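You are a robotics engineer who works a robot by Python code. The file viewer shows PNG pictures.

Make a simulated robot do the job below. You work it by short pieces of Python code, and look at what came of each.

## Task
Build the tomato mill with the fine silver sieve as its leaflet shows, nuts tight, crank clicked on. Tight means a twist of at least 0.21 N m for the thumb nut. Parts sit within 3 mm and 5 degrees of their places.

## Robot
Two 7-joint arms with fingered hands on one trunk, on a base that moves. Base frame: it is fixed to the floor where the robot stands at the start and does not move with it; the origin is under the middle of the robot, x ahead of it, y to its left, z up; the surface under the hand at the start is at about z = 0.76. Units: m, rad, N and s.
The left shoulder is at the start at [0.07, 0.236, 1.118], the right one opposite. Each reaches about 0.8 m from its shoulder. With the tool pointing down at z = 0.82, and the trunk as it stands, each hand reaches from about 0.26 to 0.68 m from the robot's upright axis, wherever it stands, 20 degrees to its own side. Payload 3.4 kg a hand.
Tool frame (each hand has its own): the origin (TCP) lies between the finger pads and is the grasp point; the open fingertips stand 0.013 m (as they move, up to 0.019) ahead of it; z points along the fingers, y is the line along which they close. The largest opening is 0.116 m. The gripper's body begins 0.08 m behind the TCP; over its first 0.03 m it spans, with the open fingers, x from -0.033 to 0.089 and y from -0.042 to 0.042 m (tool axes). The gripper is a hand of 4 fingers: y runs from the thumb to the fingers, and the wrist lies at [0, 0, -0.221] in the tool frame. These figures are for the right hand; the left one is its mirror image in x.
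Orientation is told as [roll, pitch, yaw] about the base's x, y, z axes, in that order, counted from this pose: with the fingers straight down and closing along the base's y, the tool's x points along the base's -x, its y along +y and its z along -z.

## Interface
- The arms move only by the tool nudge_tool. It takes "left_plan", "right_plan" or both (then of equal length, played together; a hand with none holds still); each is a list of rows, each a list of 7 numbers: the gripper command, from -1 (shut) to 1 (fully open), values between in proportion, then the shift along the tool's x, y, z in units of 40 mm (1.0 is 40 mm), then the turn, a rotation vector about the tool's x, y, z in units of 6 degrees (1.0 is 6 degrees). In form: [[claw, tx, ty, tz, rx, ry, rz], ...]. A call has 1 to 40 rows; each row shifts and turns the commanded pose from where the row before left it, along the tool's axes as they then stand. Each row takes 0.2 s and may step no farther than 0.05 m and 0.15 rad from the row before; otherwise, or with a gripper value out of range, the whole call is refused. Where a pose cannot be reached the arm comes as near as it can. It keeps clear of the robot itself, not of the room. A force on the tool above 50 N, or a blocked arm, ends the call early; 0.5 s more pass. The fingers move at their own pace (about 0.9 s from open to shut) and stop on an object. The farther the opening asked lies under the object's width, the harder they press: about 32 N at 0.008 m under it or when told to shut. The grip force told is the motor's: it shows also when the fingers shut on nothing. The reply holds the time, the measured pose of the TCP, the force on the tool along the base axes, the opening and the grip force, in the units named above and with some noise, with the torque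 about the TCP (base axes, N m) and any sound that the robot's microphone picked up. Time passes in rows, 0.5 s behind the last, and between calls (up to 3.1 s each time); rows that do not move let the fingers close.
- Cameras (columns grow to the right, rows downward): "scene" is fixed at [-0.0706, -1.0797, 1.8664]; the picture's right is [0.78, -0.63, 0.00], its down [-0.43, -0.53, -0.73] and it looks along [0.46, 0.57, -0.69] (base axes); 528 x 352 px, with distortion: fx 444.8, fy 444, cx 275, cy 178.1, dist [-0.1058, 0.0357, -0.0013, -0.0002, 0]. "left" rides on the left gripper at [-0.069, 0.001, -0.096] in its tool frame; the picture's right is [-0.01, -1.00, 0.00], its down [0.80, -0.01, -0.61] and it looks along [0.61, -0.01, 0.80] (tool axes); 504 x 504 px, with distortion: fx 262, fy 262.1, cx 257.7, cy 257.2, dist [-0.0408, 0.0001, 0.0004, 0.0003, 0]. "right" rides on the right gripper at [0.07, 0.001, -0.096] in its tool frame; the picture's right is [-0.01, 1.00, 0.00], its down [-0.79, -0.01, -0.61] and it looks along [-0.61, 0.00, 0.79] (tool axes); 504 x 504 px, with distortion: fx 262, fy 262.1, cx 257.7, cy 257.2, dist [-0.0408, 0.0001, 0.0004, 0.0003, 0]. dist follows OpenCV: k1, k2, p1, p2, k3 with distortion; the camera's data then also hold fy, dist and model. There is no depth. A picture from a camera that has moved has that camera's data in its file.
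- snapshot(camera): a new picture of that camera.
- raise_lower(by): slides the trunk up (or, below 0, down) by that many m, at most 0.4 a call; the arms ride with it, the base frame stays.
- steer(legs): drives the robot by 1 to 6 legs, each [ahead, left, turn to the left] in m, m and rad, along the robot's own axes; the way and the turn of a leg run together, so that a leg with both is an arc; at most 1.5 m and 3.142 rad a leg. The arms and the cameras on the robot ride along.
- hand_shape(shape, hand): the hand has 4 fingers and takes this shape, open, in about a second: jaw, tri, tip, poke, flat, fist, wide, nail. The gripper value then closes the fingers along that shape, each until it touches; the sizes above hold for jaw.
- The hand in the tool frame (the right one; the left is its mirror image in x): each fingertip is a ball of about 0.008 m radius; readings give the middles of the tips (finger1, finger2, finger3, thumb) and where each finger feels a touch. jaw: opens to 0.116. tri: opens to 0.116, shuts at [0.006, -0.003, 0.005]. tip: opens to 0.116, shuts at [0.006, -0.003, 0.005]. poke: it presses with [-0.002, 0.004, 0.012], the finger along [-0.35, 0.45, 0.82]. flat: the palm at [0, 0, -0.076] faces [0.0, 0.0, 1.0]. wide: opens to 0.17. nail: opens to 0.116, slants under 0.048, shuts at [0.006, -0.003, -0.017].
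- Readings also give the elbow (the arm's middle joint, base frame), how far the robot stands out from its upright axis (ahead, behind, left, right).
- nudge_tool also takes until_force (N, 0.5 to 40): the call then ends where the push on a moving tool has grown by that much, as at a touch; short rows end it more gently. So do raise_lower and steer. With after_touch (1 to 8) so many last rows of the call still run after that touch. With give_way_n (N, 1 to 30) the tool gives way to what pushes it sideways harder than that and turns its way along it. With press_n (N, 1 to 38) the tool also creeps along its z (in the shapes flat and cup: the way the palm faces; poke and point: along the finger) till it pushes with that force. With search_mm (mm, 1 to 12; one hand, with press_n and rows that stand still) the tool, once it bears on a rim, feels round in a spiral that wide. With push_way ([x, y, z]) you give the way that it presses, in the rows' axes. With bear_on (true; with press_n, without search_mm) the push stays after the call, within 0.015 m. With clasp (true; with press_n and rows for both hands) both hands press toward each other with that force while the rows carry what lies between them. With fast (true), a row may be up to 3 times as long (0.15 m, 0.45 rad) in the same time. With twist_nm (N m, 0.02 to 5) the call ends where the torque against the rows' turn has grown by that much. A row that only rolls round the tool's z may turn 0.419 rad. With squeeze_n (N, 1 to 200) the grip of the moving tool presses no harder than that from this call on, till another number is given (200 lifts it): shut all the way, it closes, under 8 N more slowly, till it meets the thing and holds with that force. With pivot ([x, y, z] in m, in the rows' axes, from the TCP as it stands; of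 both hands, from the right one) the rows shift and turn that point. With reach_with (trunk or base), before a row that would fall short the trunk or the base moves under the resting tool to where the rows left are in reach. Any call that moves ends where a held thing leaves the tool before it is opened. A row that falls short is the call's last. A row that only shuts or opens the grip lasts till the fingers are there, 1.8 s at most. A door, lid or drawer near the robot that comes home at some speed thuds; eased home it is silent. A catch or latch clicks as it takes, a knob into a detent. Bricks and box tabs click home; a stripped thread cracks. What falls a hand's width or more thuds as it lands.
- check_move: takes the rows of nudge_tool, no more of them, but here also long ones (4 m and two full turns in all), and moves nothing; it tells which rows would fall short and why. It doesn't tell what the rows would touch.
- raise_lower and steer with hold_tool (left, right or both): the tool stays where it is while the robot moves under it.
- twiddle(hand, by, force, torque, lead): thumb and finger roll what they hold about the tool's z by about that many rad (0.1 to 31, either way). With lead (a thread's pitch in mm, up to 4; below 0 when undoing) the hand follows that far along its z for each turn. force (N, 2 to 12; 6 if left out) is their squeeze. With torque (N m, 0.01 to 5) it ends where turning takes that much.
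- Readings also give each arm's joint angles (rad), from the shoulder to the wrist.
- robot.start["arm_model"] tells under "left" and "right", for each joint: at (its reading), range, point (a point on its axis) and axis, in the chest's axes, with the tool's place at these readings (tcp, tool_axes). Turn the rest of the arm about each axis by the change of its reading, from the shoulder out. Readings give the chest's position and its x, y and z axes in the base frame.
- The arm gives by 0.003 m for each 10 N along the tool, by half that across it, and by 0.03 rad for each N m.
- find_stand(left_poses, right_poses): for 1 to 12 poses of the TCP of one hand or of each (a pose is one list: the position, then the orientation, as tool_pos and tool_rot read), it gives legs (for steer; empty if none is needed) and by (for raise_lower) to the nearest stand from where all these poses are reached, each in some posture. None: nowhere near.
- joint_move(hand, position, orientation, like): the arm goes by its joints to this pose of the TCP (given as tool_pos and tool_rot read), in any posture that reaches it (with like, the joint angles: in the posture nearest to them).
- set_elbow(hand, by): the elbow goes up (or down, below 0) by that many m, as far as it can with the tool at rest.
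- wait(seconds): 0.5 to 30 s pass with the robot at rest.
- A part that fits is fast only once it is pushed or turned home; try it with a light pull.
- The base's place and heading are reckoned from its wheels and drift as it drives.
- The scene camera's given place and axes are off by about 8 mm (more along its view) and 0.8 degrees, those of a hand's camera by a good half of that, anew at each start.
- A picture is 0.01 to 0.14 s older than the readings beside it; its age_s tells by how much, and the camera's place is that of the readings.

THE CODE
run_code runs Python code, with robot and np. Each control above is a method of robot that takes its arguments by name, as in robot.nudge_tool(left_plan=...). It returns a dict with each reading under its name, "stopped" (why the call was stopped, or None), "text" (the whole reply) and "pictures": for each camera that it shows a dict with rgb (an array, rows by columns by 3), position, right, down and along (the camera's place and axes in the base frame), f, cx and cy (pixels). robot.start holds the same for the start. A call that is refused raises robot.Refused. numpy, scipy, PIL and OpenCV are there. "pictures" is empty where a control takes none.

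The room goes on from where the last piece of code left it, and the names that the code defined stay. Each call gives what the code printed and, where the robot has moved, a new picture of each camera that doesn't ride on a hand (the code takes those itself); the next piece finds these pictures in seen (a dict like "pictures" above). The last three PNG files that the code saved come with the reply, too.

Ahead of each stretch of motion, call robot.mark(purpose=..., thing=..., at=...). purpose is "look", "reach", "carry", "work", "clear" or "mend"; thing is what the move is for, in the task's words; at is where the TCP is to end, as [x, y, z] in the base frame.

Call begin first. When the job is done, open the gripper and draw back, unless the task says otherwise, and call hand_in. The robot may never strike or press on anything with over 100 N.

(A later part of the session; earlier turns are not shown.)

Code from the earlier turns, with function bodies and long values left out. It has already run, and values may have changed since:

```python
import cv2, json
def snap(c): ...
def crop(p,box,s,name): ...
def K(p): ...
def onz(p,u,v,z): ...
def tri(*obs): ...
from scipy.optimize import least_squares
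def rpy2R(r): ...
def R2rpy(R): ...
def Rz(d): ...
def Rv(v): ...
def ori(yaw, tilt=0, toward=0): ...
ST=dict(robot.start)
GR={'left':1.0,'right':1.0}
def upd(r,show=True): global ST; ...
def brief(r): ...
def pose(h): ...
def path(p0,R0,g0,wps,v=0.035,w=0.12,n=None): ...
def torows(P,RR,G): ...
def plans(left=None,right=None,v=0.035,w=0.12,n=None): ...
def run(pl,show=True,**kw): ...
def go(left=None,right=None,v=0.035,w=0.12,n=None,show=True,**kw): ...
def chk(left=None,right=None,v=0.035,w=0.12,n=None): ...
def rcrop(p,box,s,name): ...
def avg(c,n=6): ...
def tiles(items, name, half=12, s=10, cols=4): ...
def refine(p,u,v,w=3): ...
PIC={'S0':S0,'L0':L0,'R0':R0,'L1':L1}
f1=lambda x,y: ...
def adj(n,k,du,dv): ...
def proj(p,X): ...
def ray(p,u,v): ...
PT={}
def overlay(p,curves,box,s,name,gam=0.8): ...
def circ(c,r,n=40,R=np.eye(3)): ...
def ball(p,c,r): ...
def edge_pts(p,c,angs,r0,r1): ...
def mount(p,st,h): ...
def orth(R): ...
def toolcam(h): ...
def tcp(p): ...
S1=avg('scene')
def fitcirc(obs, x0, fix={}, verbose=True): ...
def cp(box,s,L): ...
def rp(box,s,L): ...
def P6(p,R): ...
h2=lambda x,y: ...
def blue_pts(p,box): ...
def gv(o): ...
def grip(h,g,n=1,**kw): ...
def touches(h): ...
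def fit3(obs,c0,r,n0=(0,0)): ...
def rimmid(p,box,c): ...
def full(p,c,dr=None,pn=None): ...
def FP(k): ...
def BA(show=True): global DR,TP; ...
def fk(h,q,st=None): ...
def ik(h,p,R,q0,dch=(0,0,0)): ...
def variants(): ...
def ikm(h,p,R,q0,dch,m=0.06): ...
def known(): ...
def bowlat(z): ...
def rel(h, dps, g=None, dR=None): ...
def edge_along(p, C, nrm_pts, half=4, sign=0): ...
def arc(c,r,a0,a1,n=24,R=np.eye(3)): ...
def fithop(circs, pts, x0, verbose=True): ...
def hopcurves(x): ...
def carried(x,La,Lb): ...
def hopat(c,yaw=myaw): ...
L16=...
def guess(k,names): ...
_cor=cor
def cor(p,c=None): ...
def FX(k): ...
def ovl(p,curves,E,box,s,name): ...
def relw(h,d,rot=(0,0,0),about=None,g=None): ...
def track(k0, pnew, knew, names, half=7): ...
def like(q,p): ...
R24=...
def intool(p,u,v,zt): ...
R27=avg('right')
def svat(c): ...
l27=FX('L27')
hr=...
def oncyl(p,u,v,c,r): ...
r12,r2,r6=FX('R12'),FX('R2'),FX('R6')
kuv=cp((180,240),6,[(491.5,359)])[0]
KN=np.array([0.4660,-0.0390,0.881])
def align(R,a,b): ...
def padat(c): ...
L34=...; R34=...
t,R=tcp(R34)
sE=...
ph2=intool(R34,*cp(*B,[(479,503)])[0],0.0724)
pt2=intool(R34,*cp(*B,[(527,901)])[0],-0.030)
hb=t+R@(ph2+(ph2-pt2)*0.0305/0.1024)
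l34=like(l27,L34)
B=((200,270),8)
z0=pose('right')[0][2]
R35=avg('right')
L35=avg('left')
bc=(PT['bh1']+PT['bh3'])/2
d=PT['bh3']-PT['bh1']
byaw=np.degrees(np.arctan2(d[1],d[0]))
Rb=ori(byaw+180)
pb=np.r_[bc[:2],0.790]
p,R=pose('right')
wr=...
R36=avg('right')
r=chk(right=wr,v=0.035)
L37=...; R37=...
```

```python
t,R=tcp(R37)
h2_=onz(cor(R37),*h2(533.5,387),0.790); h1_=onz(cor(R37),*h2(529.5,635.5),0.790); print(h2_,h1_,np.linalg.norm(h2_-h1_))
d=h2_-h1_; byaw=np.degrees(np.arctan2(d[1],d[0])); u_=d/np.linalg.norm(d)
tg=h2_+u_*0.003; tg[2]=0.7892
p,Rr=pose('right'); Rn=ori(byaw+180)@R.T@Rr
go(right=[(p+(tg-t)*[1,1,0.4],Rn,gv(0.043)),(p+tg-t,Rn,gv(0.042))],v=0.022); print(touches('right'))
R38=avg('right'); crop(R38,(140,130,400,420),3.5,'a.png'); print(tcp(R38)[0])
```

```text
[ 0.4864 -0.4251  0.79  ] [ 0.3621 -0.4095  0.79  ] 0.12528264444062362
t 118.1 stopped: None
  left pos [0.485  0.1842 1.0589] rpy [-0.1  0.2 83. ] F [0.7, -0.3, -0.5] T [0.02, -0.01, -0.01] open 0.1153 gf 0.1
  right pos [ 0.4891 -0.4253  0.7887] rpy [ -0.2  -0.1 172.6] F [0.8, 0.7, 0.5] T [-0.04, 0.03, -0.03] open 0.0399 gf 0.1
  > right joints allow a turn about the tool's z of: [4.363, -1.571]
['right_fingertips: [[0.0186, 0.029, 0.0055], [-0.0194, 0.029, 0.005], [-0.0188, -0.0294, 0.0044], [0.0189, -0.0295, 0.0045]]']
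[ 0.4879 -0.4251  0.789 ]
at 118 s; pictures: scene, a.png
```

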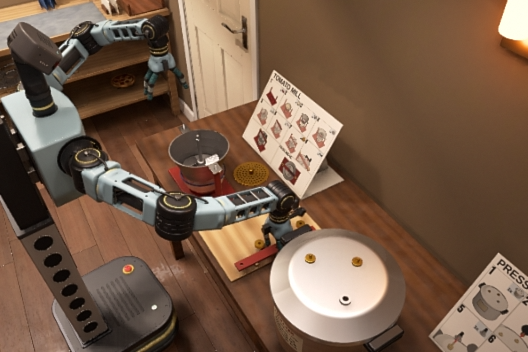

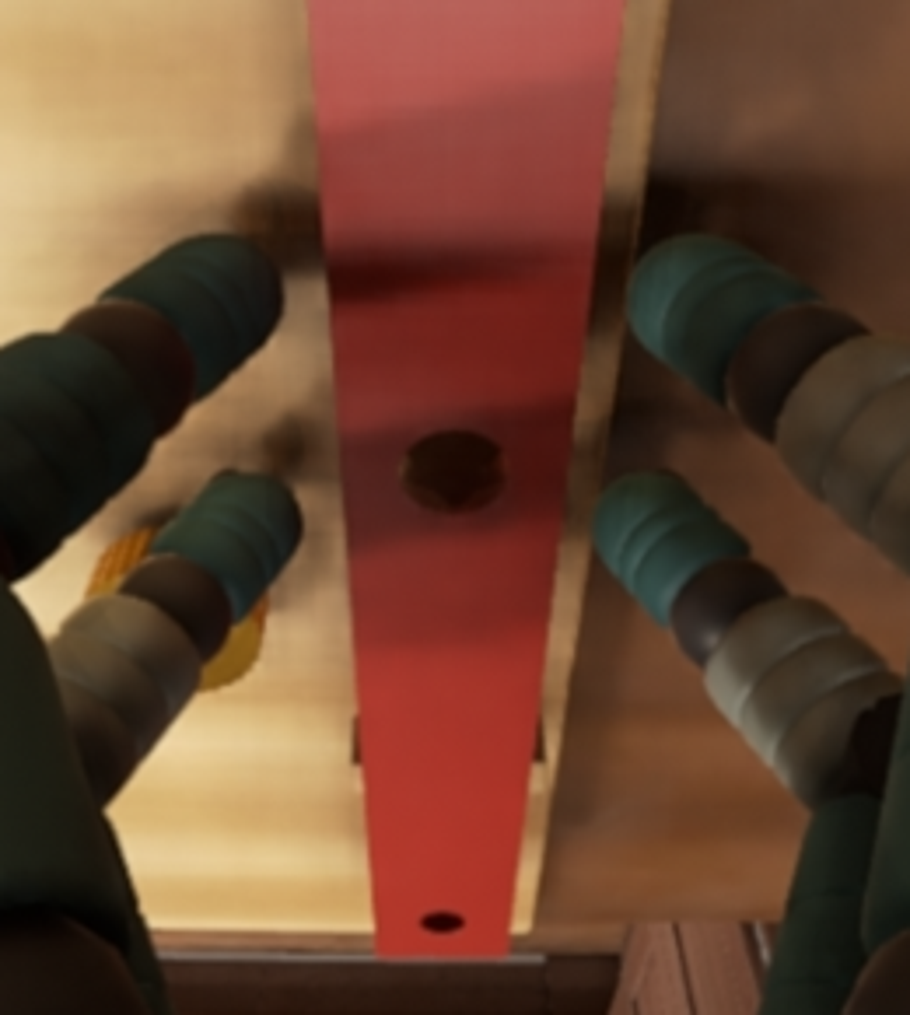

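```python
grip('right',-1,n=3,squeeze_n=25); print(touches('right'))
R39=avg('right')
p,R=pose('right')
robot.mark(purpose='carry',thing='bridge',at=(p+[0,0.01,0.07]).tolist())
go(right=[(p+[0,0,0.03],R),(p+[0,0.01,0.07],R)],v=0.02); print(touches('right'))
R40=avg('right'); crop(R40,(140,0,400,420),2.5,'a.png');crop(R39,(140,0,400,420),2.5,'b.png')
```

```text
t 119.7 stopped: None
  left pos [0.4851 0.184  1.0588] rpy [-0.1  0.2 83. ] F [0.0, 0.0, 0.1] T [0.0, -0.04, -0.01] open 0.1153 gf 0.1
  right pos [ 0.4894 -0.4253  0.7885] rpy [ -0.1  -0.1 172.6] F [0.9, -0.7, -0.4] T [-0.03, -0.02, 0.01] open 0.0238 gf 25.1
  > right joints allow a turn about the tool's z of: [4.363, -1.571]
['right_fingertips: [[0.019, 0.0222, 0.0053], [-0.019, 0.0212, 0.0052], [-0.0191, -0.0185, 0.0045], [0.0191, -0.0179, 0.0046]]', 'right_touch: [[0.0193, 0.0175, 0.0046], [-0.0191, 0.0169, 0.0043], [-0.0181, -0.0128, 0.0041], [0.0186, -0.0122, 0.004]]']
t 121.4 stopped: None
  left pos [0.4851 0.184  1.0588] rpy [-0.1  0.2 83. ] F [0.1, 0.1, -0.2] T [-0.01, 0.01, -0.02] open 0.1153 gf 0.0
  right pos [ 0.4883 -0.4149  0.8585] rpy [  0.   -0.2 173.1] F [0.9, 0.5, -1.4] T [-0.01, -0.02, -0.04] open 0.0238 gf 25.5
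  > right joints allow a turn about the tool's z of: [4.363, -1.571]
['right_fingertips: [[0.019, 0.0222, 0.0053], [-0.019, 0.0212, 0.0052], [-0.0191, -0.0185, 0.0045], [0.0191, -0.0179, 0.0046]]', 'right_touch: [[0.0192, 0.0176, 0.0053], [-0.0194, 0.0172, 0.0034], [-0.019, -0.013, 0.0042], [0.0191, -0.0126, 0.0045]]']
at 121 s; pictures: scene, a.png, b.png
```

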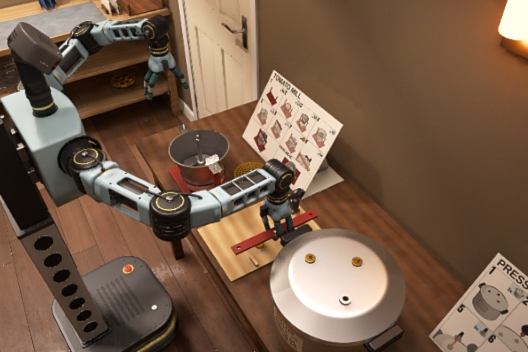

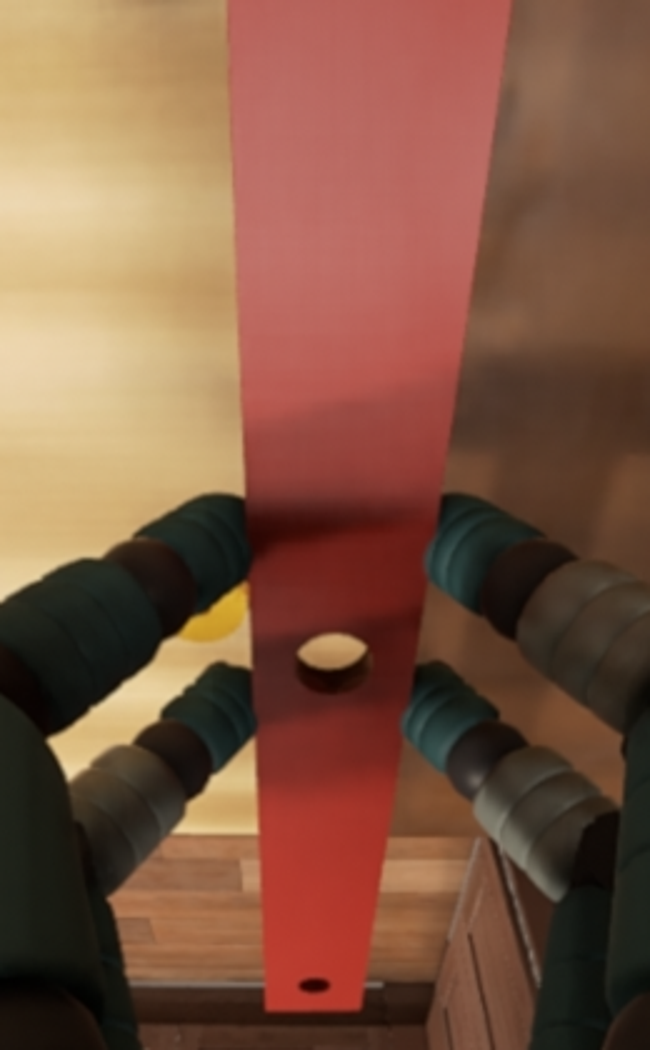

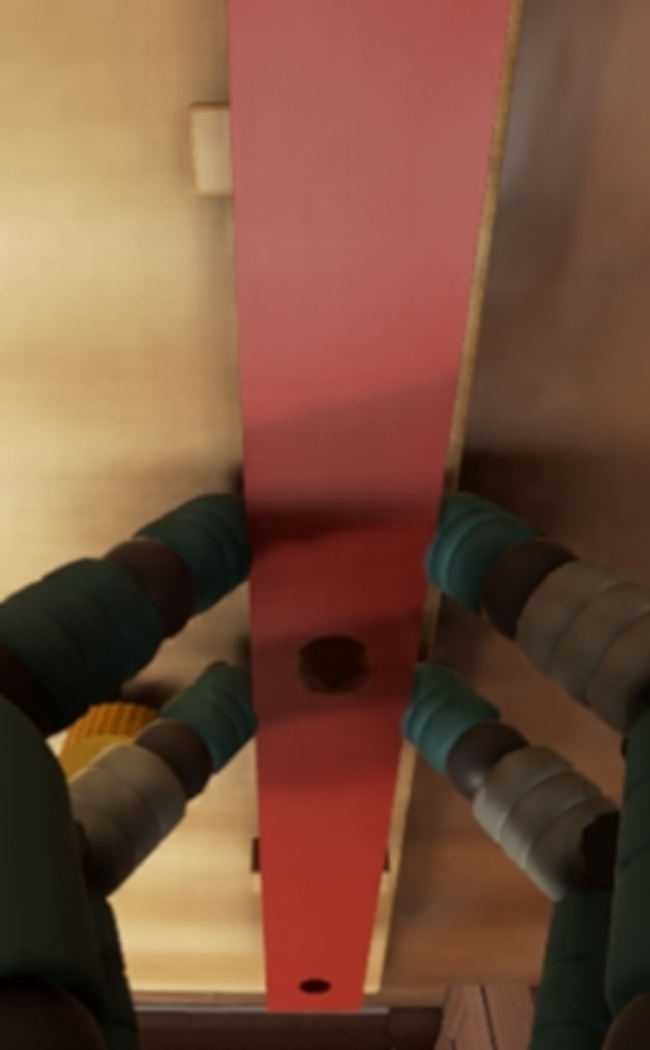

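```python
B=((140,0),2.5)
uc,ue=cp(*B,[(333.5,663.5),(314.3,985.3)])
for zt in (-0.002,-0.001,0,0.001): a_,b_=intool(R40,*uc,zt),intool(R40,*ue,zt); print(zt,a_,b_,np.linalg.norm(a_-b_))
zt=-0.001; bc_t,be_t=intool(R40,*uc,zt),intool(R40,*ue,zt)
SL,SR=PT['studL'],PT['studR']; SM=(SL+SR)/2; print(SL,SR,SM)
myaw=np.degrees(np.arctan2(*(SL-SR)[[1,0]]))
R0_=ori(myaw+180); dv=R0_@(bc_t-be_t); Rbr=Rz(myaw-np.degrees(np.arctan2(dv[1],dv[0])))@R0_
print(track('L27',L37,'L37',['gold','baseNL','leafBL','boardFL']))
l37=like(l27,L37); print('shaft top',onz(l37,*cp((200,250),7,[(444,852)])[0],0.9965))
t,R=tcp(R36); print(t+R@intool(R36,*cp((130,20),3,[(450,758)])[0],t[2]-0.9965))
def brat(z,dxy=(0,0)): return np.r_[SM[:2]+dxy,z]-Rbr@bc_t
wr=[([0.486,-0.37,0.97],ori(180)),([0.478,-0.22,1.035],ori(220)),(brat(1.04,[0.002,-0.02]),Rz(-4)@Rbr),(brat(1.012),Rbr)]
r=chk(right=wr,v=0.028,w=0.1)
if 'every row' in r['text']:
    robot.mark(purpose='carry',thing='bridge',at=brat(0.956).tolist())
    go(right=wr,v=0.028,w=0.1); print(ST['right_joint angles'],touches('right'))
    R41=avg('right');L41=avg('left');S41=avg('scene')
    crop(R41,(140,150,400,420),4,'a.png');crop(L41,(200,240,325,440),6,'b.png');crop(S41,(160,90,260,190),9,'c.png')
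```

```text
-0.002 [-0.0021  0.002  -0.002 ] [-0.1261  0.0003 -0.002 ] 0.12405551562052211
-0.001 [-0.0029  0.002  -0.001 ] [-0.1283  0.0004 -0.001 ] 0.1253971514532097
0 [-0.0037  0.0021  0.    ] [-0.1305  0.0004  0.    ] 0.12673878728589733
0.001 [-0.0045  0.0022  0.001 ] [-0.1326  0.0005  0.001 ] 0.1280804231185849
[0.4811 0.0851 0.9668] [ 0.4504 -0.164   0.9686] [ 0.4658 -0.0394  0.9677]
[[-0.0519 -0.0078]
 [-0.0739  0.0768]
 [-0.0045 -0.0168]
 [-0.0831  0.0255]]
shaft top [ 0.4658 -0.0378  0.9965]
[ 0.4662 -0.0395  0.9961]
25 rows: every row is in reach
right fingertips at the last pose, as now bent (base frame): [[0.49, -0.02, 1.005], [0.485, -0.058, 1.005], [0.446, -0.054, 1.006], [0.451, -0.016, 1.006]]
t 127.0 stopped: None
  left pos [0.4841 0.1848 1.0577] rpy [-0.1  0.3 83. ] F [0.1, 0.1, 0.2] T [-0.02, 0.05, 0.01] open 0.1153 gf 0.1
  right pos [ 0.4658 -0.0377  1.0117] rpy [  0.1  -0.2 -96.5] F [0.5, 0.1, -1.6] T [0.01, -0.01, 0.02] open 0.0237 gf 25.2
  > right joints allow a turn about the tool's z of: [5.236, -1.047]
[1.813, 0.716, -1.497, 1.836, -1.337, 1.747, -1.88] ['right_fingertips: [[0.0193, 0.0209, 0.0034], [-0.0187, 0.0209, 0.0045], [-0.0191, -0.0185, 0.0045], [0.0179, -0.018, 0.004]]', 'right_touch: [[0.0194, 0.017, 0.0042], [-0.0199, 0.0171, 0.0047], [-0.0189, -0.0131, 0.0033], [0.0185, -0.0128, 0.0043]]']
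at 127 s; pictures: scene, a.png, b.png, c.png
```

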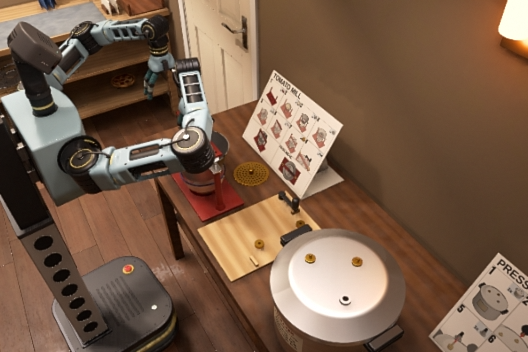

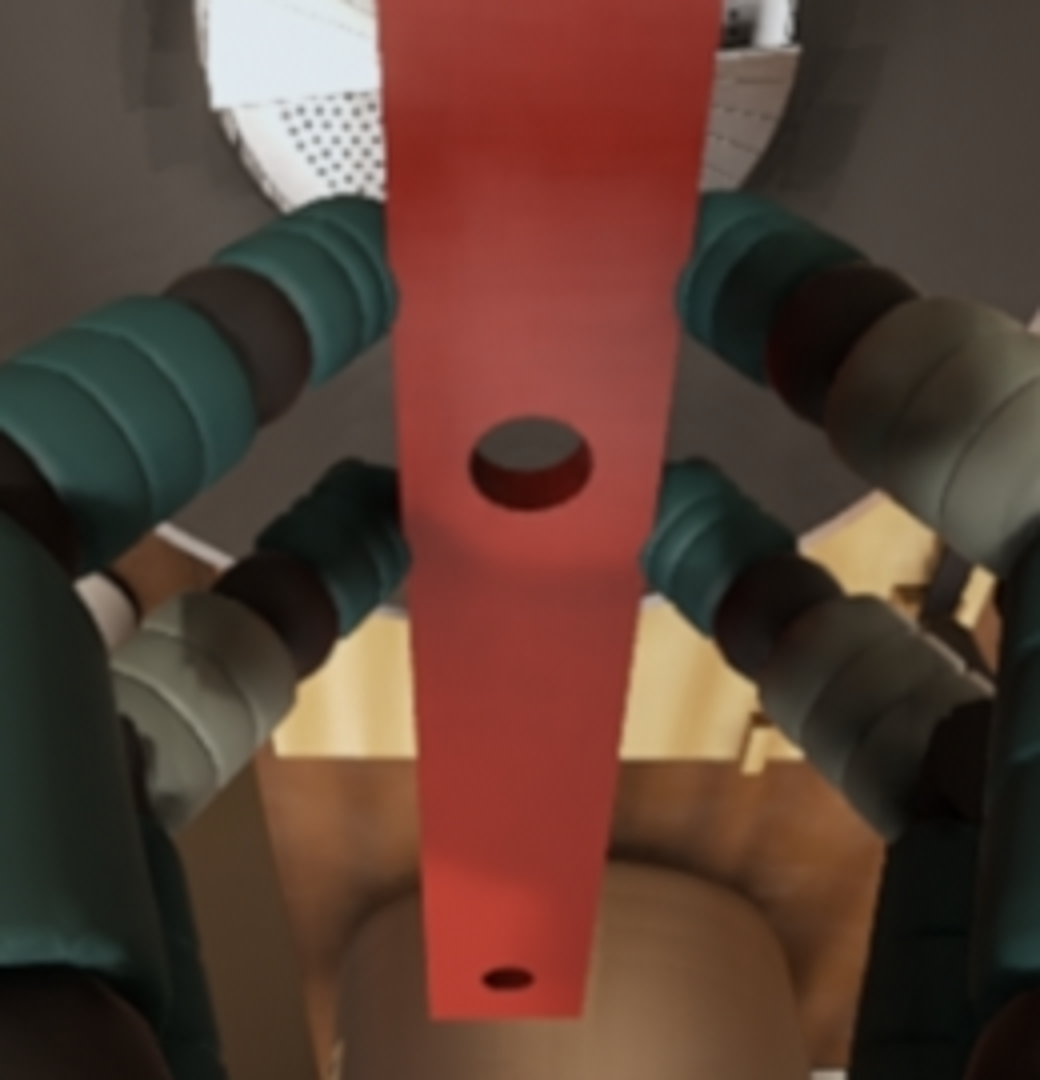

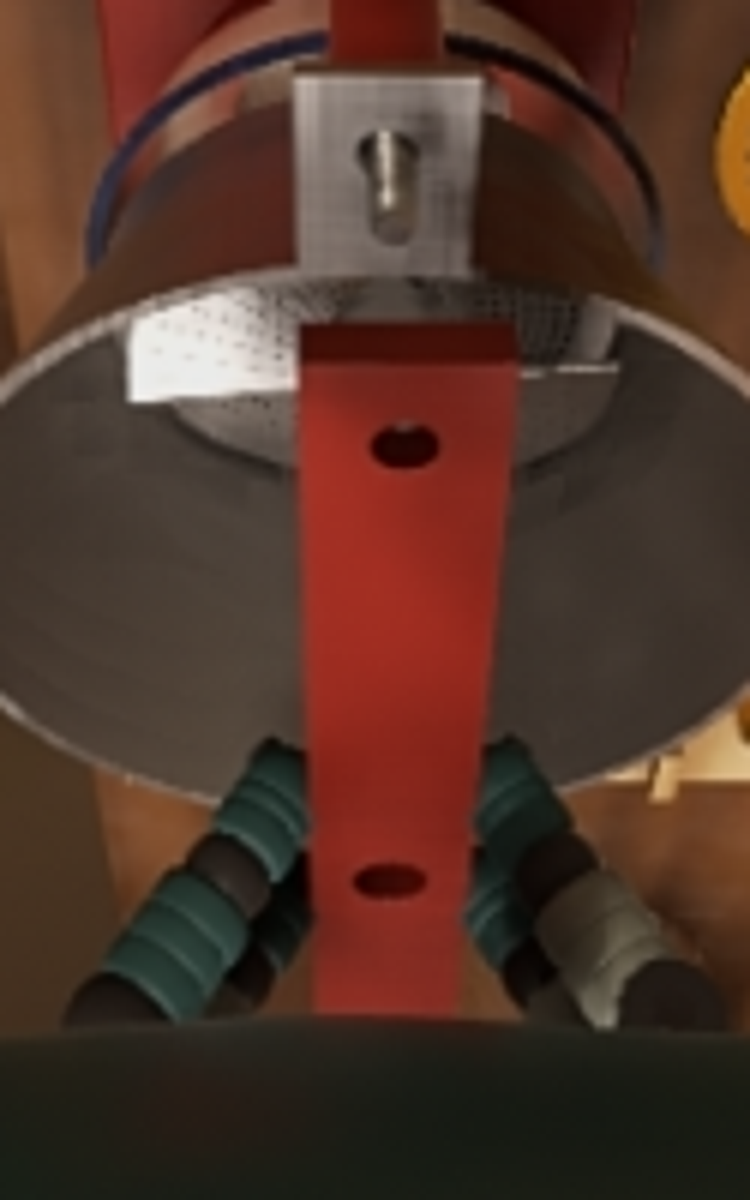

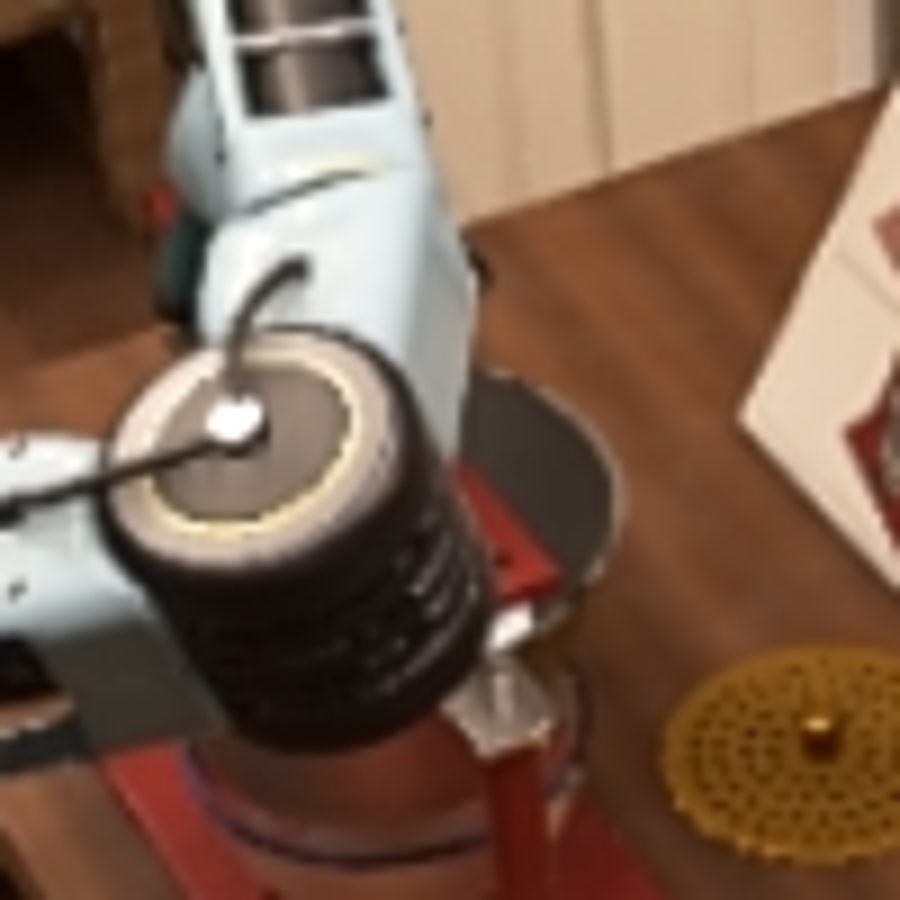

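```python
def relocate(k0,pnew,pts,half=8):
    # pose of a new picture from nearly the same place, by features tracked from picture k0
    q0=FX(k0); g0=cv2.cvtColor(PIC[k0]['rgb'],cv2.COLOR_RGB2GRAY);g1=cv2.cvtColor(pnew['rgb'],cv2.COLOR_RGB2GRAY)
    P0=proj(q0,pts).astype(np.float32)[:,None]
    P1,st,er=cv2.calcOpticalFlowPyrLK(g0,g1,P0,None,winSize=(2*half+1,)*2,maxLevel=1); P1=P1[:,0]
    def res(c): return np.r_[((proj(_cor(q0,c),pts)-P1)/0.15).ravel(),c[:3]/0.0007,c[3:]/0.0015]
    s=least_squares(res,np.zeros(6),x_scale=0.001,loss='soft_l1'); q=_cor(q0,s.x); q['rgb']=pnew['rgb']; q['fixed']=True
    print('shift',(P1-P0[:,0]).round(2).tolist(),'pose',(1e3*s.x).round(1)); return q
LF=np.array([PT['gold'],PT['baseNL'],PT['leafBL'],onz(l27,313.5,178,.773),onz(l27,250,252,.948),onz(l27,280.5,252,.948),PT['gold']+[0.04,0.03,-0.013],onz(l27,173,170,0.2)])
l41=relocate('L27',L41,LF)
B=((200,240),6); a,b=cp(*B,[(405,446.5),(390,881)])
for z in (1.011,1.013,1.015): A_,B_=onz(l41,*a,z),onz(l41,*b,z); print(z,'L-stud',(A_-SL)[:2],'C-mid',(B_-SM)[:2],np.linalg.norm(A_-B_))
print('stud top seen',onz(l41,*cp(*B,[(393,226)])[0],0.9675))
t,R=tcp(R41); print('by right',t+R@bc_t-SM,t+R@be_t-SR,t+R@(2*bc_t-be_t)-SL)
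print('scene',onz(cor(S41),*cp((160,90),9,[(504,560)])[0],1.013)-SR)
overlay(R41,[circ([*hr[:2],.9485],.0967),circ([*hr[:2],.9485],.0997),[PT['nut2'],PT['hub'],PT['boardFR'],PT['boardNR']],circ([*KN[:2],.864],.0655)],(0,0,504,504),2,'a.png')
```

```text
shift [[-0.18000000715255737, 0.2199999988079071], [-0.019999999552965164, 0.6499999761581421], [-0.11999999731779099, 0.5], [0.18000000715255737, 0.4000000059604645], [0.20000000298023224, 0.8299999833106995], [-5.260000228881836, 1.409999966621399], [-0.10000000149011612, 0.20000000298023224], [0.0, -0.009999999776482582]] pose [ 0.  -1.2 -0.5 -1.4 -0.1  0.3]
1.011 L-stud [ 0.0002 -0.0021] C-mid [ 0.0009 -0.005 ] 0.12824458944139153
1.013 L-stud [0.0004 0.0002] C-mid [ 0.0012 -0.0008] 0.1264900100338822
1.015 L-stud [0.0005 0.0026] C-mid [0.0016 0.0033] 0.12473543062637284
stud top seen [0.4811 0.0857 0.9675]
by right [ 0.0004 -0.0007  0.0452] [ 0.0002 -0.0006  0.0449] [ 0.0006 -0.0009  0.0454]
scene [ 0.0051 -0.0011  0.0444]
at 127 s; pictures: a.png
```

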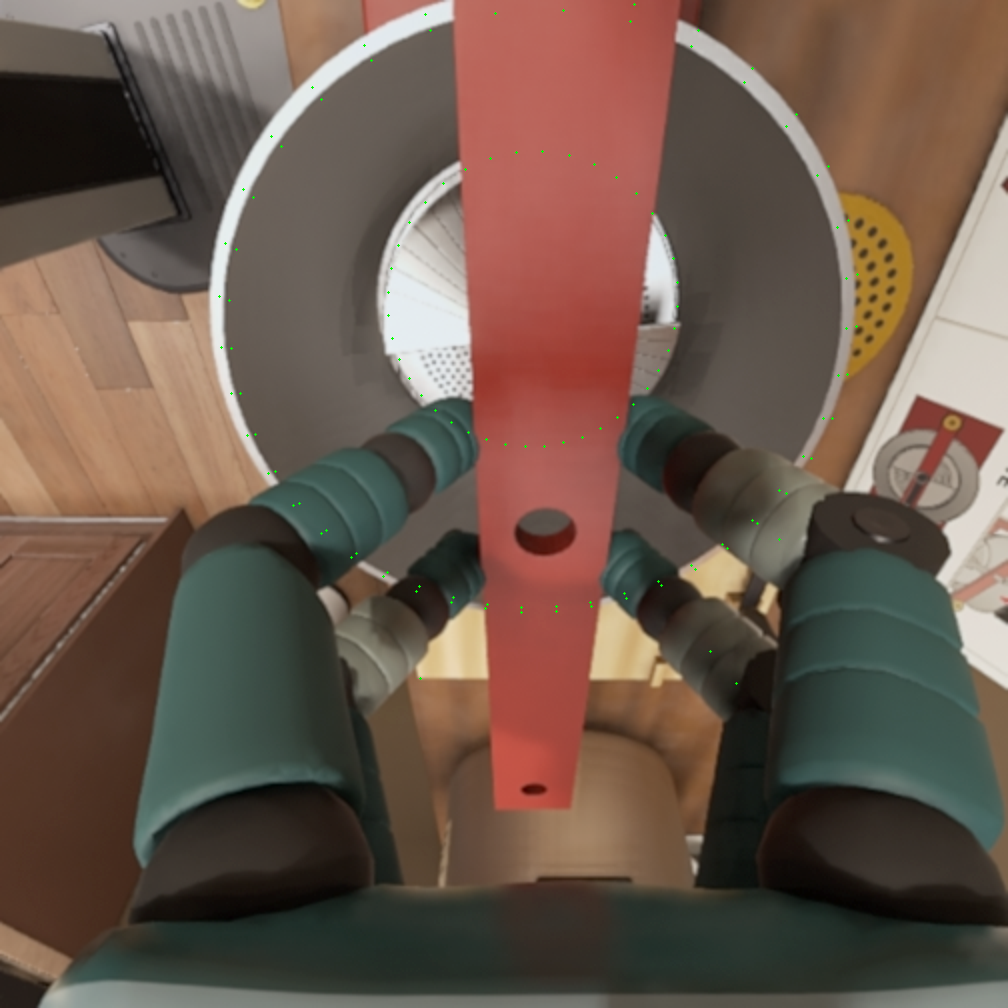

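```python
z0=pose('right')[0][2]
pl=rel('right',[[-0.0006,0,-0.002],[-0.0005,0,-0.002]]+[[0,0,-0.003]]*10)
for i in range(2): pl['right_plan'][i][6]=0.18/6
run(pl,until_force=3)
print('sunk',z0-pose('right')[0][2])
R42=avg('right');L42=avg('left');S42=avg('scene')
crop(R42,(200,220,340,420),5,'a.png');crop(L42,(200,240,325,440),6,'b.png');crop(S42,(195,140,240,185),16,'c.png')
```

```text
t 130.5 stopped: None
  left pos [0.4841 0.1848 1.0577] rpy [-0.1  0.3 83. ] F [-0.7, 0.1, -1.0] T [-0.02, 0.03, -0.04] open 0.1153 gf 0.0
  right pos [ 0.4656 -0.0356  0.9755] rpy [  0.   -0.1 -96.9] F [0.1, 0.2, -2.7] T [-0.01, -0.03, -0.02] open 0.0237 gf 24.6
  > right joints allow a turn about the tool's z of: [4.887, -1.047]
sunk 0.03620000000000001
at 130 s; pictures: scene, a.png, b.png, c.png
```

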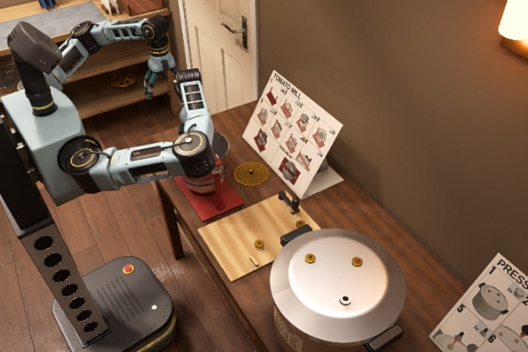

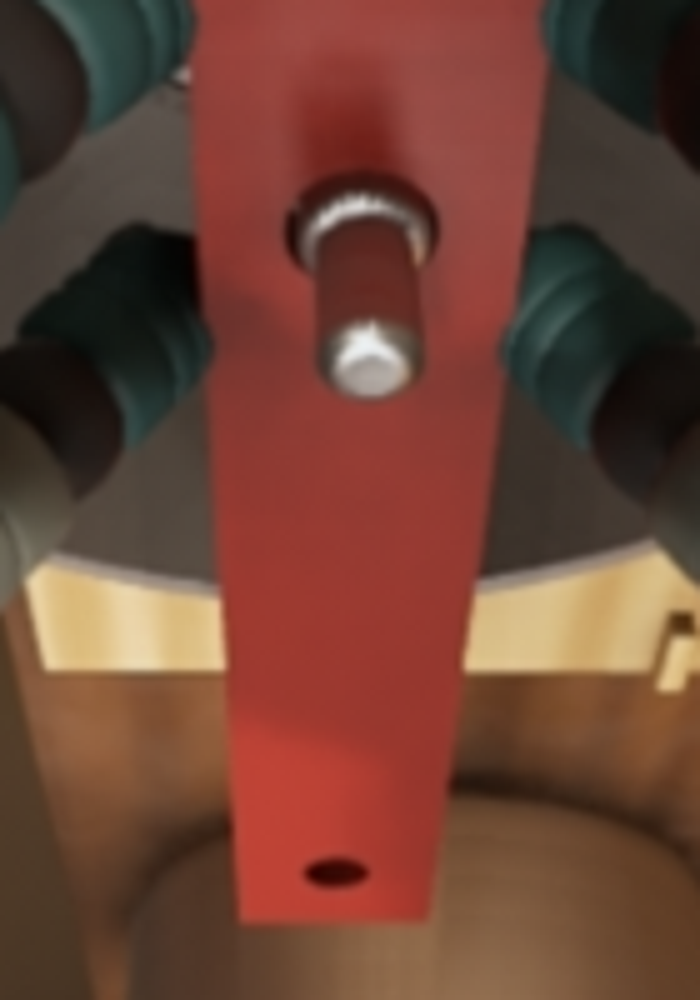

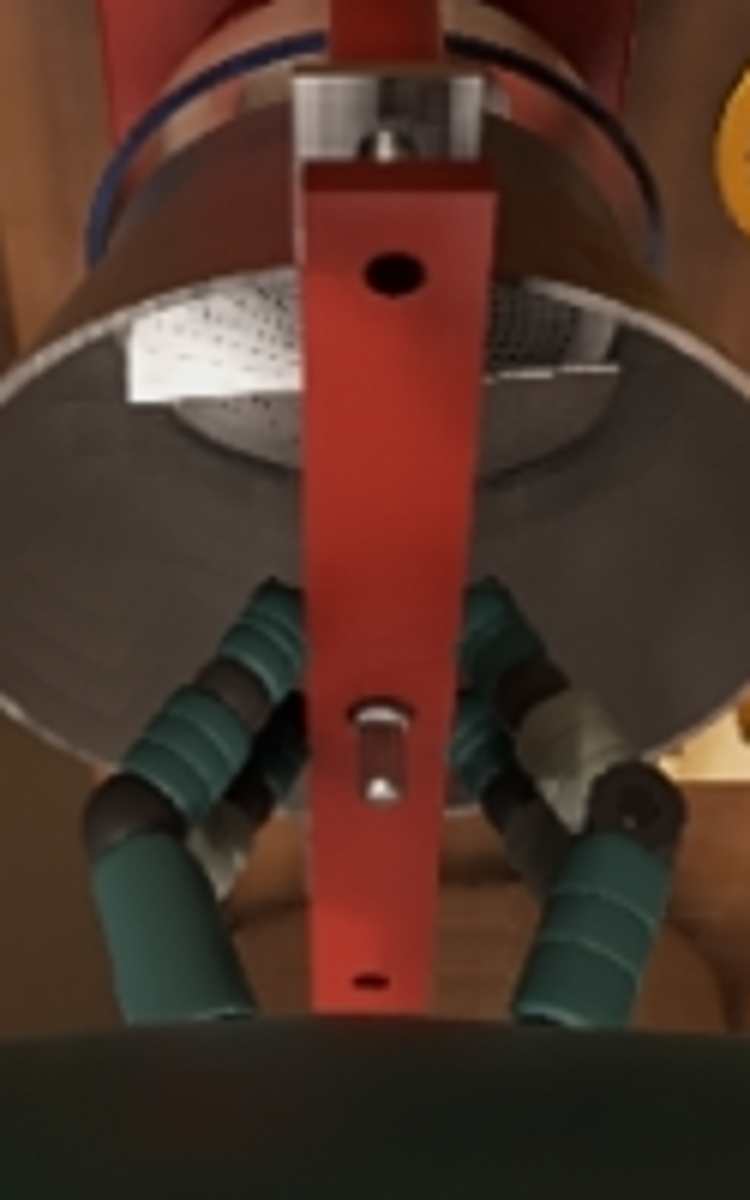

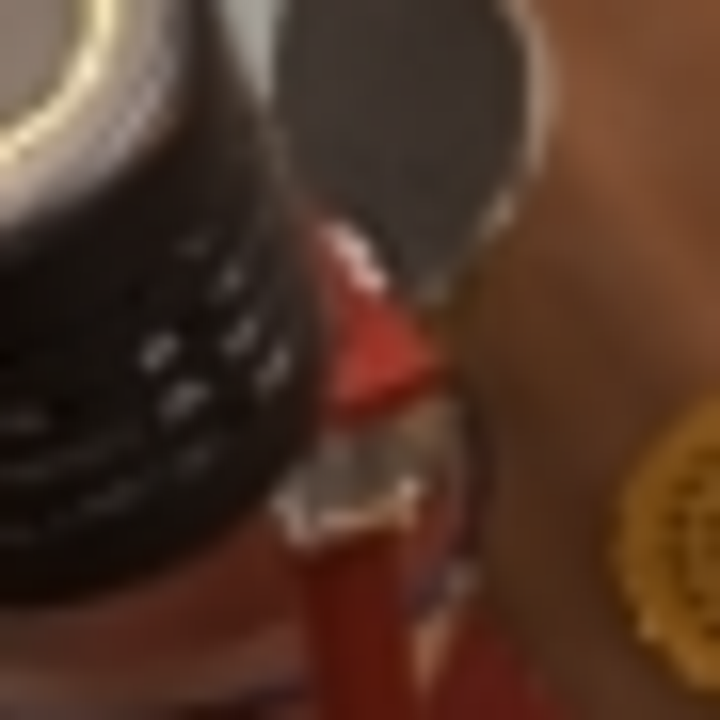

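```python
LF=np.delete(LF,5,0)
l42=relocate('L27',L42,LF)
B=((200,240),6); a,b,c=cp(*B,[(395,274),(380.5,717),(370.5,980.5)])
for z in (0.976,0.978,0.980): A_,B_,C_=onz(l42,*a,z),onz(l42,*b,z),onz(l42,*c,z); print(z,'L',(A_-SL)[:2],'C',(B_-SM)[:2],'R',(C_-SR)[:2],np.linalg.norm(A_-C_))
print(proj(l42,[SR,SL]),onz(l37,*cp((200,250),7,[(429,1022)])[0],SR[2])-SR)
t,R=tcp(R42); print('by right',t+R@bc_t-SM,t+R@be_t-SR)
B=((200,220),5)
for zt in (-0.021,-0.019): print('shaft in tool',intool(R42,*cp(*B,[(370,372)])[0],zt)-bc_t)
```

```text
shift [[-0.1599999964237213, 0.23000000417232513], [-0.019999999552965164, 0.4699999988079071], [-0.1599999964237213, 0.47999998927116394], [0.05999999865889549, 0.46000000834465027], [0.12999999523162842, 0.8399999737739563], [-0.10999999940395355, 0.23000000417232513], [-0.019999999552965164, -0.05000000074505806]] pose [-0.2 -1.  -0.4 -1.   0.4  0.1]
0.976 L [-0.0003 -0.0022] C [-0.0003 -0.0052] R [-0.0003 -0.0063] 0.255158600395592
0.978 L [-0.0001 -0.0002] C [ 0.     -0.0018] R [ 0.0001 -0.0016] 0.2523431694175301
0.98 L [-0.      0.0017] C [0.0003 0.0015] R [0.0006 0.0031] 0.24952773843946824
[[260.9683 396.3134]
 [265.1216 276.9888]] [-0.      0.0022  0.    ]
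by right [-0.0001 -0.0002  0.0105] [-0.0014  0.0001  0.0102]
shaft in tool [ 0.0015 -0.0006 -0.02  ]
shaft in tool [-0.0006 -0.0005 -0.018 ]
at 130 s; pictures: none, as the robot has not moved
```

```python
z0=pose('right')[0][2]
run(rel('right',[[0,0,-0.002]]*4+[[0,0,-0.003]]*8),until_force=4)
print('sunk',z0-pose('right')[0][2])
R43=avg('right');L43=avg('left')
crop(R43,(200,220,340,430),5,'a.png');crop(L43,(200,240,325,440),6,'b.png')
```

```text
t 133.1 stopped: stopped in row 11 (right hand): the force on the tool changed by as much as was asked; the commanded pose now lies on the row's line, as far along as the tool got
  left pos [0.4842 0.185  1.0576] rpy [-0.1  0.3 83. ] F [0.4, 0.5, 0.1] T [-0.03, 0.0, -0.03] open 0.1153 gf 0.1
  right pos [ 0.465  -0.036   0.9544] rpy [  0.   -0.1 -96.9] F [1.6, 1.6, -0.6] T [0.01, 0.0, 0.02] open 0.0237 gf 24.7
  > right joints allow a turn about the tool's z of: [4.887, -1.047]
  > stopped in row 11 (right hand): the force on the tool changed by as much as was asked; the commanded pose now lies on the row's line, as far along as the tool got
sunk 0.021100000000000008
at 133 s; pictures: scene, a.png, b.png
```

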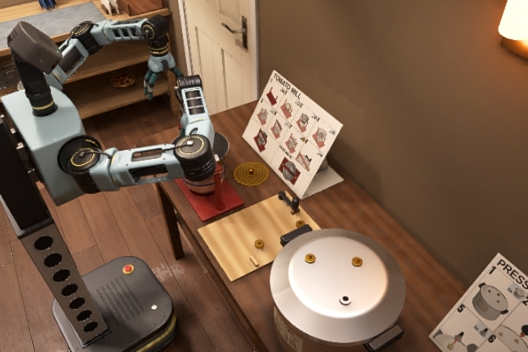

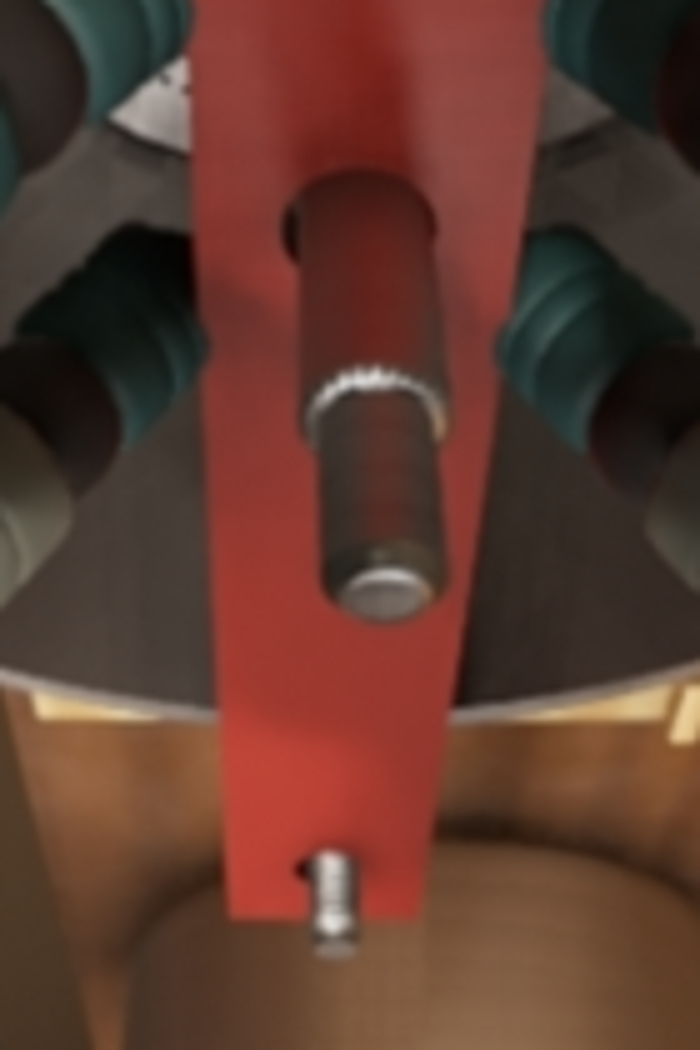

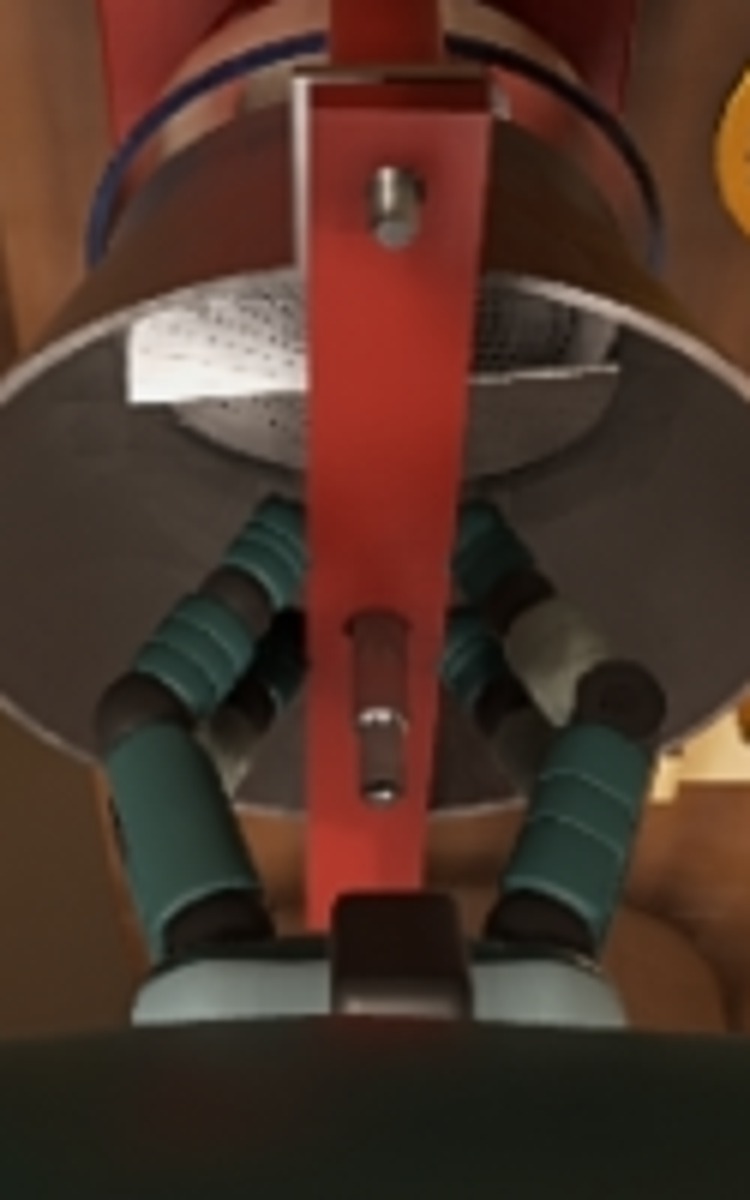

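```python
robot.mark(purpose='clear',thing='bridge',at=[0.465,-0.036,1.03])
upd(robot.hand_shape(shape='tip',hand='right')); GR['right']=1.0; print(touches('right'))
R44=avg('right');L44=avg('left')
for uv in [(489,535),(489,548),(574,535),(574,548),(468,78),(470,123),(610,78),(608,120)]: print(uv,onz(cor(R37),*h2(*uv),0.782))
for nm,p,L in (('R24',R24,[(61,298),(75,272),(110,266),(150,287),(172,325),(165,360),(138,374),(100,363),(72,335)]),('R27',R27,[(41,250),(52,224),(85,215),(130,235),(160,275),(160,310),(130,333),(90,322),(55,290)])):
    fitcirc([(p,[h2(*a) for a in L])],[.453,-.377,.785,.0145],{2:.785})
crop(R24,(20,115,110,200),8,'a.png');crop(R44,(0,0,504,504),2,'b.png');crop(L16,(222,308,254,340),20,'c.png')
```

```text
t 134.0 stopped: None
  left pos [0.484  0.1848 1.0578] rpy [-0.1  0.3 83. ] F [0.2, -0.7, 0.4] T [0.0, -0.01, 0.0] open 0.1153 gf 0.1
  right pos [ 0.4642 -0.0372  0.9556] rpy [  0.   -0.1 -96.9] F [-0.4, 0.1, 0.5] T [-0.03, 0.02, 0.0] open 0.1141 gf 0.0
['right_fingertips: [[0.019, 0.0619, 0.0062], [-0.0191, 0.0631, 0.0063], [-0.0187, -0.0612, 0.0058], [0.0181, -0.0627, 0.0059]]']
(489, 535) [ 0.4191 -0.3989  0.782 ]
(489, 548) [ 0.4119 -0.3977  0.782 ]
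(574, 535) [ 0.4147 -0.4346  0.782 ]
(574, 548) [ 0.4075 -0.4341  0.782 ]
(468, 78) [ 0.5695 -0.4176  0.782 ]
(470, 123) [ 0.5599 -0.4164  0.782 ]
(610, 78) [ 0.5649 -0.4537  0.782 ]
(608, 120) [ 0.5559 -0.4529  0.782 ]
[ 0.4533 -0.3773  0.785   0.0148] rms mm 0.43
[ 0.4529 -0.3766  0.785   0.0147] rms mm 0.3
at 134 s; pictures: scene, a.png, b.png, c.png
```

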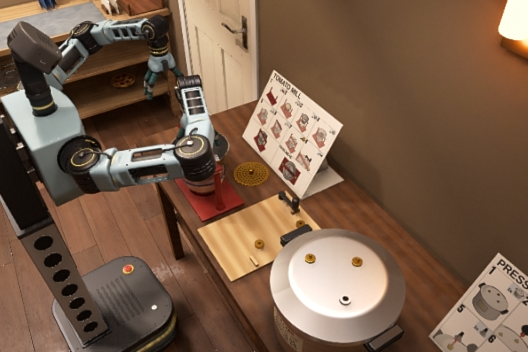

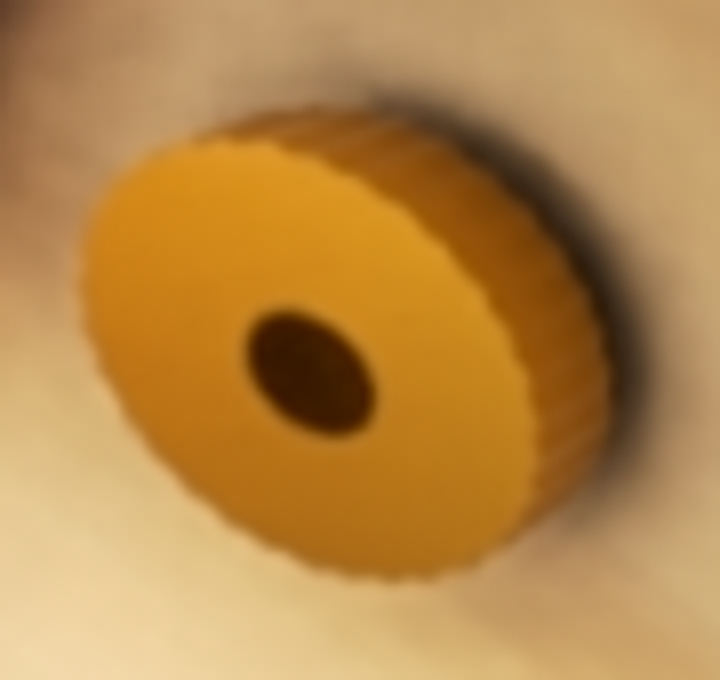

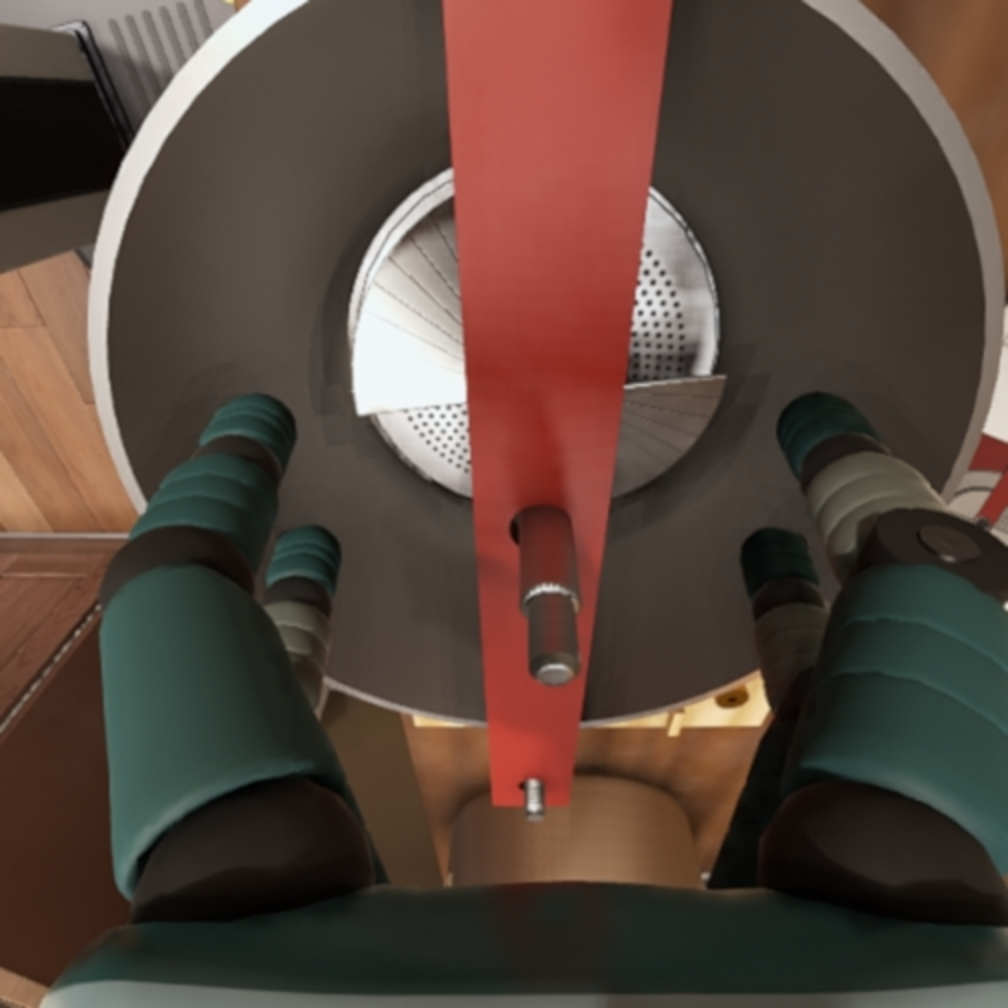

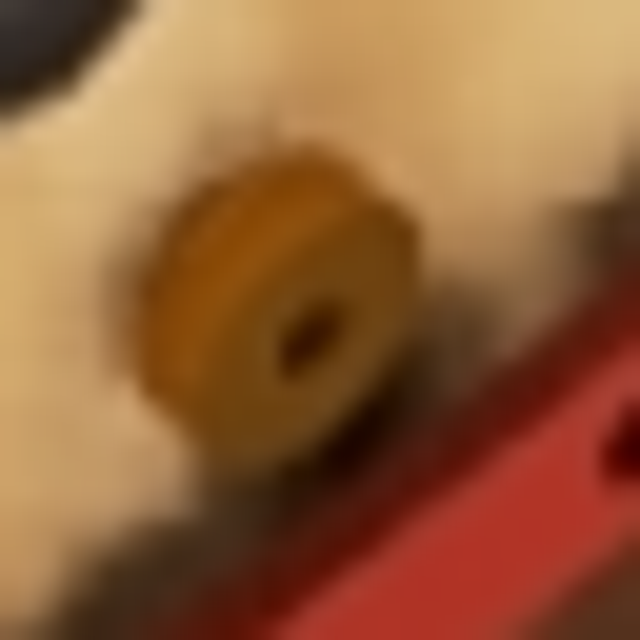

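```python
fitcirc([(R24,cp((20,115),8,[(260,112),(340,106),(430,132),(520,205),(580,290),(610,390),(595,465)]))],[.4533,-.3773,.775,.0148],{0:.4533,1:-.3773,3:.0148})
N1=np.array([0.4532,-0.3770,0.785]); Rn=ori(250)
pn=N1+[0,0,0.0005]
p,R=pose('right')
wr=[(p+[0,-0.003,0.065],R,0.6),([0.461,-0.13,1.025],ori(260),0.1),([0.456,-0.29,0.985],ori(253),gv(0.03)),(pn+[0,0.002,0.11],Rn),(pn+[0,0,0.04],Rn)]
r=chk(right=wr,v=0.035)
if 'every row' in r['text']:
    robot.mark(purpose='reach',thing='thumb nut',at=pn.tolist())
    go(right=wr,v=0.035); print(ST['right_joint angles'],touches('right'))
    R45=avg('right'); t,R=tcp(R45)
    overlay(R45,[circ(N1,.0148),[t+R@[0,0,z] for z in (0,.01,.02,.03,.04)]],(150,120,390,340),4,'a.png')
```

```text
[ 0.4533 -0.3773  0.7753  0.0148] rms mm 0.16
19 rows: every row is in reach
right fingertips at the last pose, as now bent (base frame): [[0.52, -0.38, 0.819], [0.508, -0.416, 0.819], [0.391, -0.374, 0.819], [0.402, -0.338, 0.819]]
t 139.2 stopped: None
  left pos [0.485  0.1842 1.0596] rpy [-0.1  0.2 83. ] F [-0.7, 0.2, 1.4] T [0.01, 0.01, -0.02] open 0.1153 gf 0.2
  right pos [ 0.4547 -0.3763  0.8266] rpy [  -0.1    0.  -109.8] F [0.4, 0.9, -0.8] T [0.01, 0.0, -0.02] open 0.0298 gf 0.0
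  > right joints allow a turn about the tool's z of: [5.585, -0.349]
[1.433, 1.459, -1.637, 1.651, -1.606, 1.368, -2.595] ['right_fingertips: [[0.0194, 0.023, 0.0043], [-0.0186, 0.0238, 0.0048], [-0.0185, -0.0231, 0.0054], [0.0188, -0.0231, 0.0048]]']
at 139 s; pictures: scene, a.png
```

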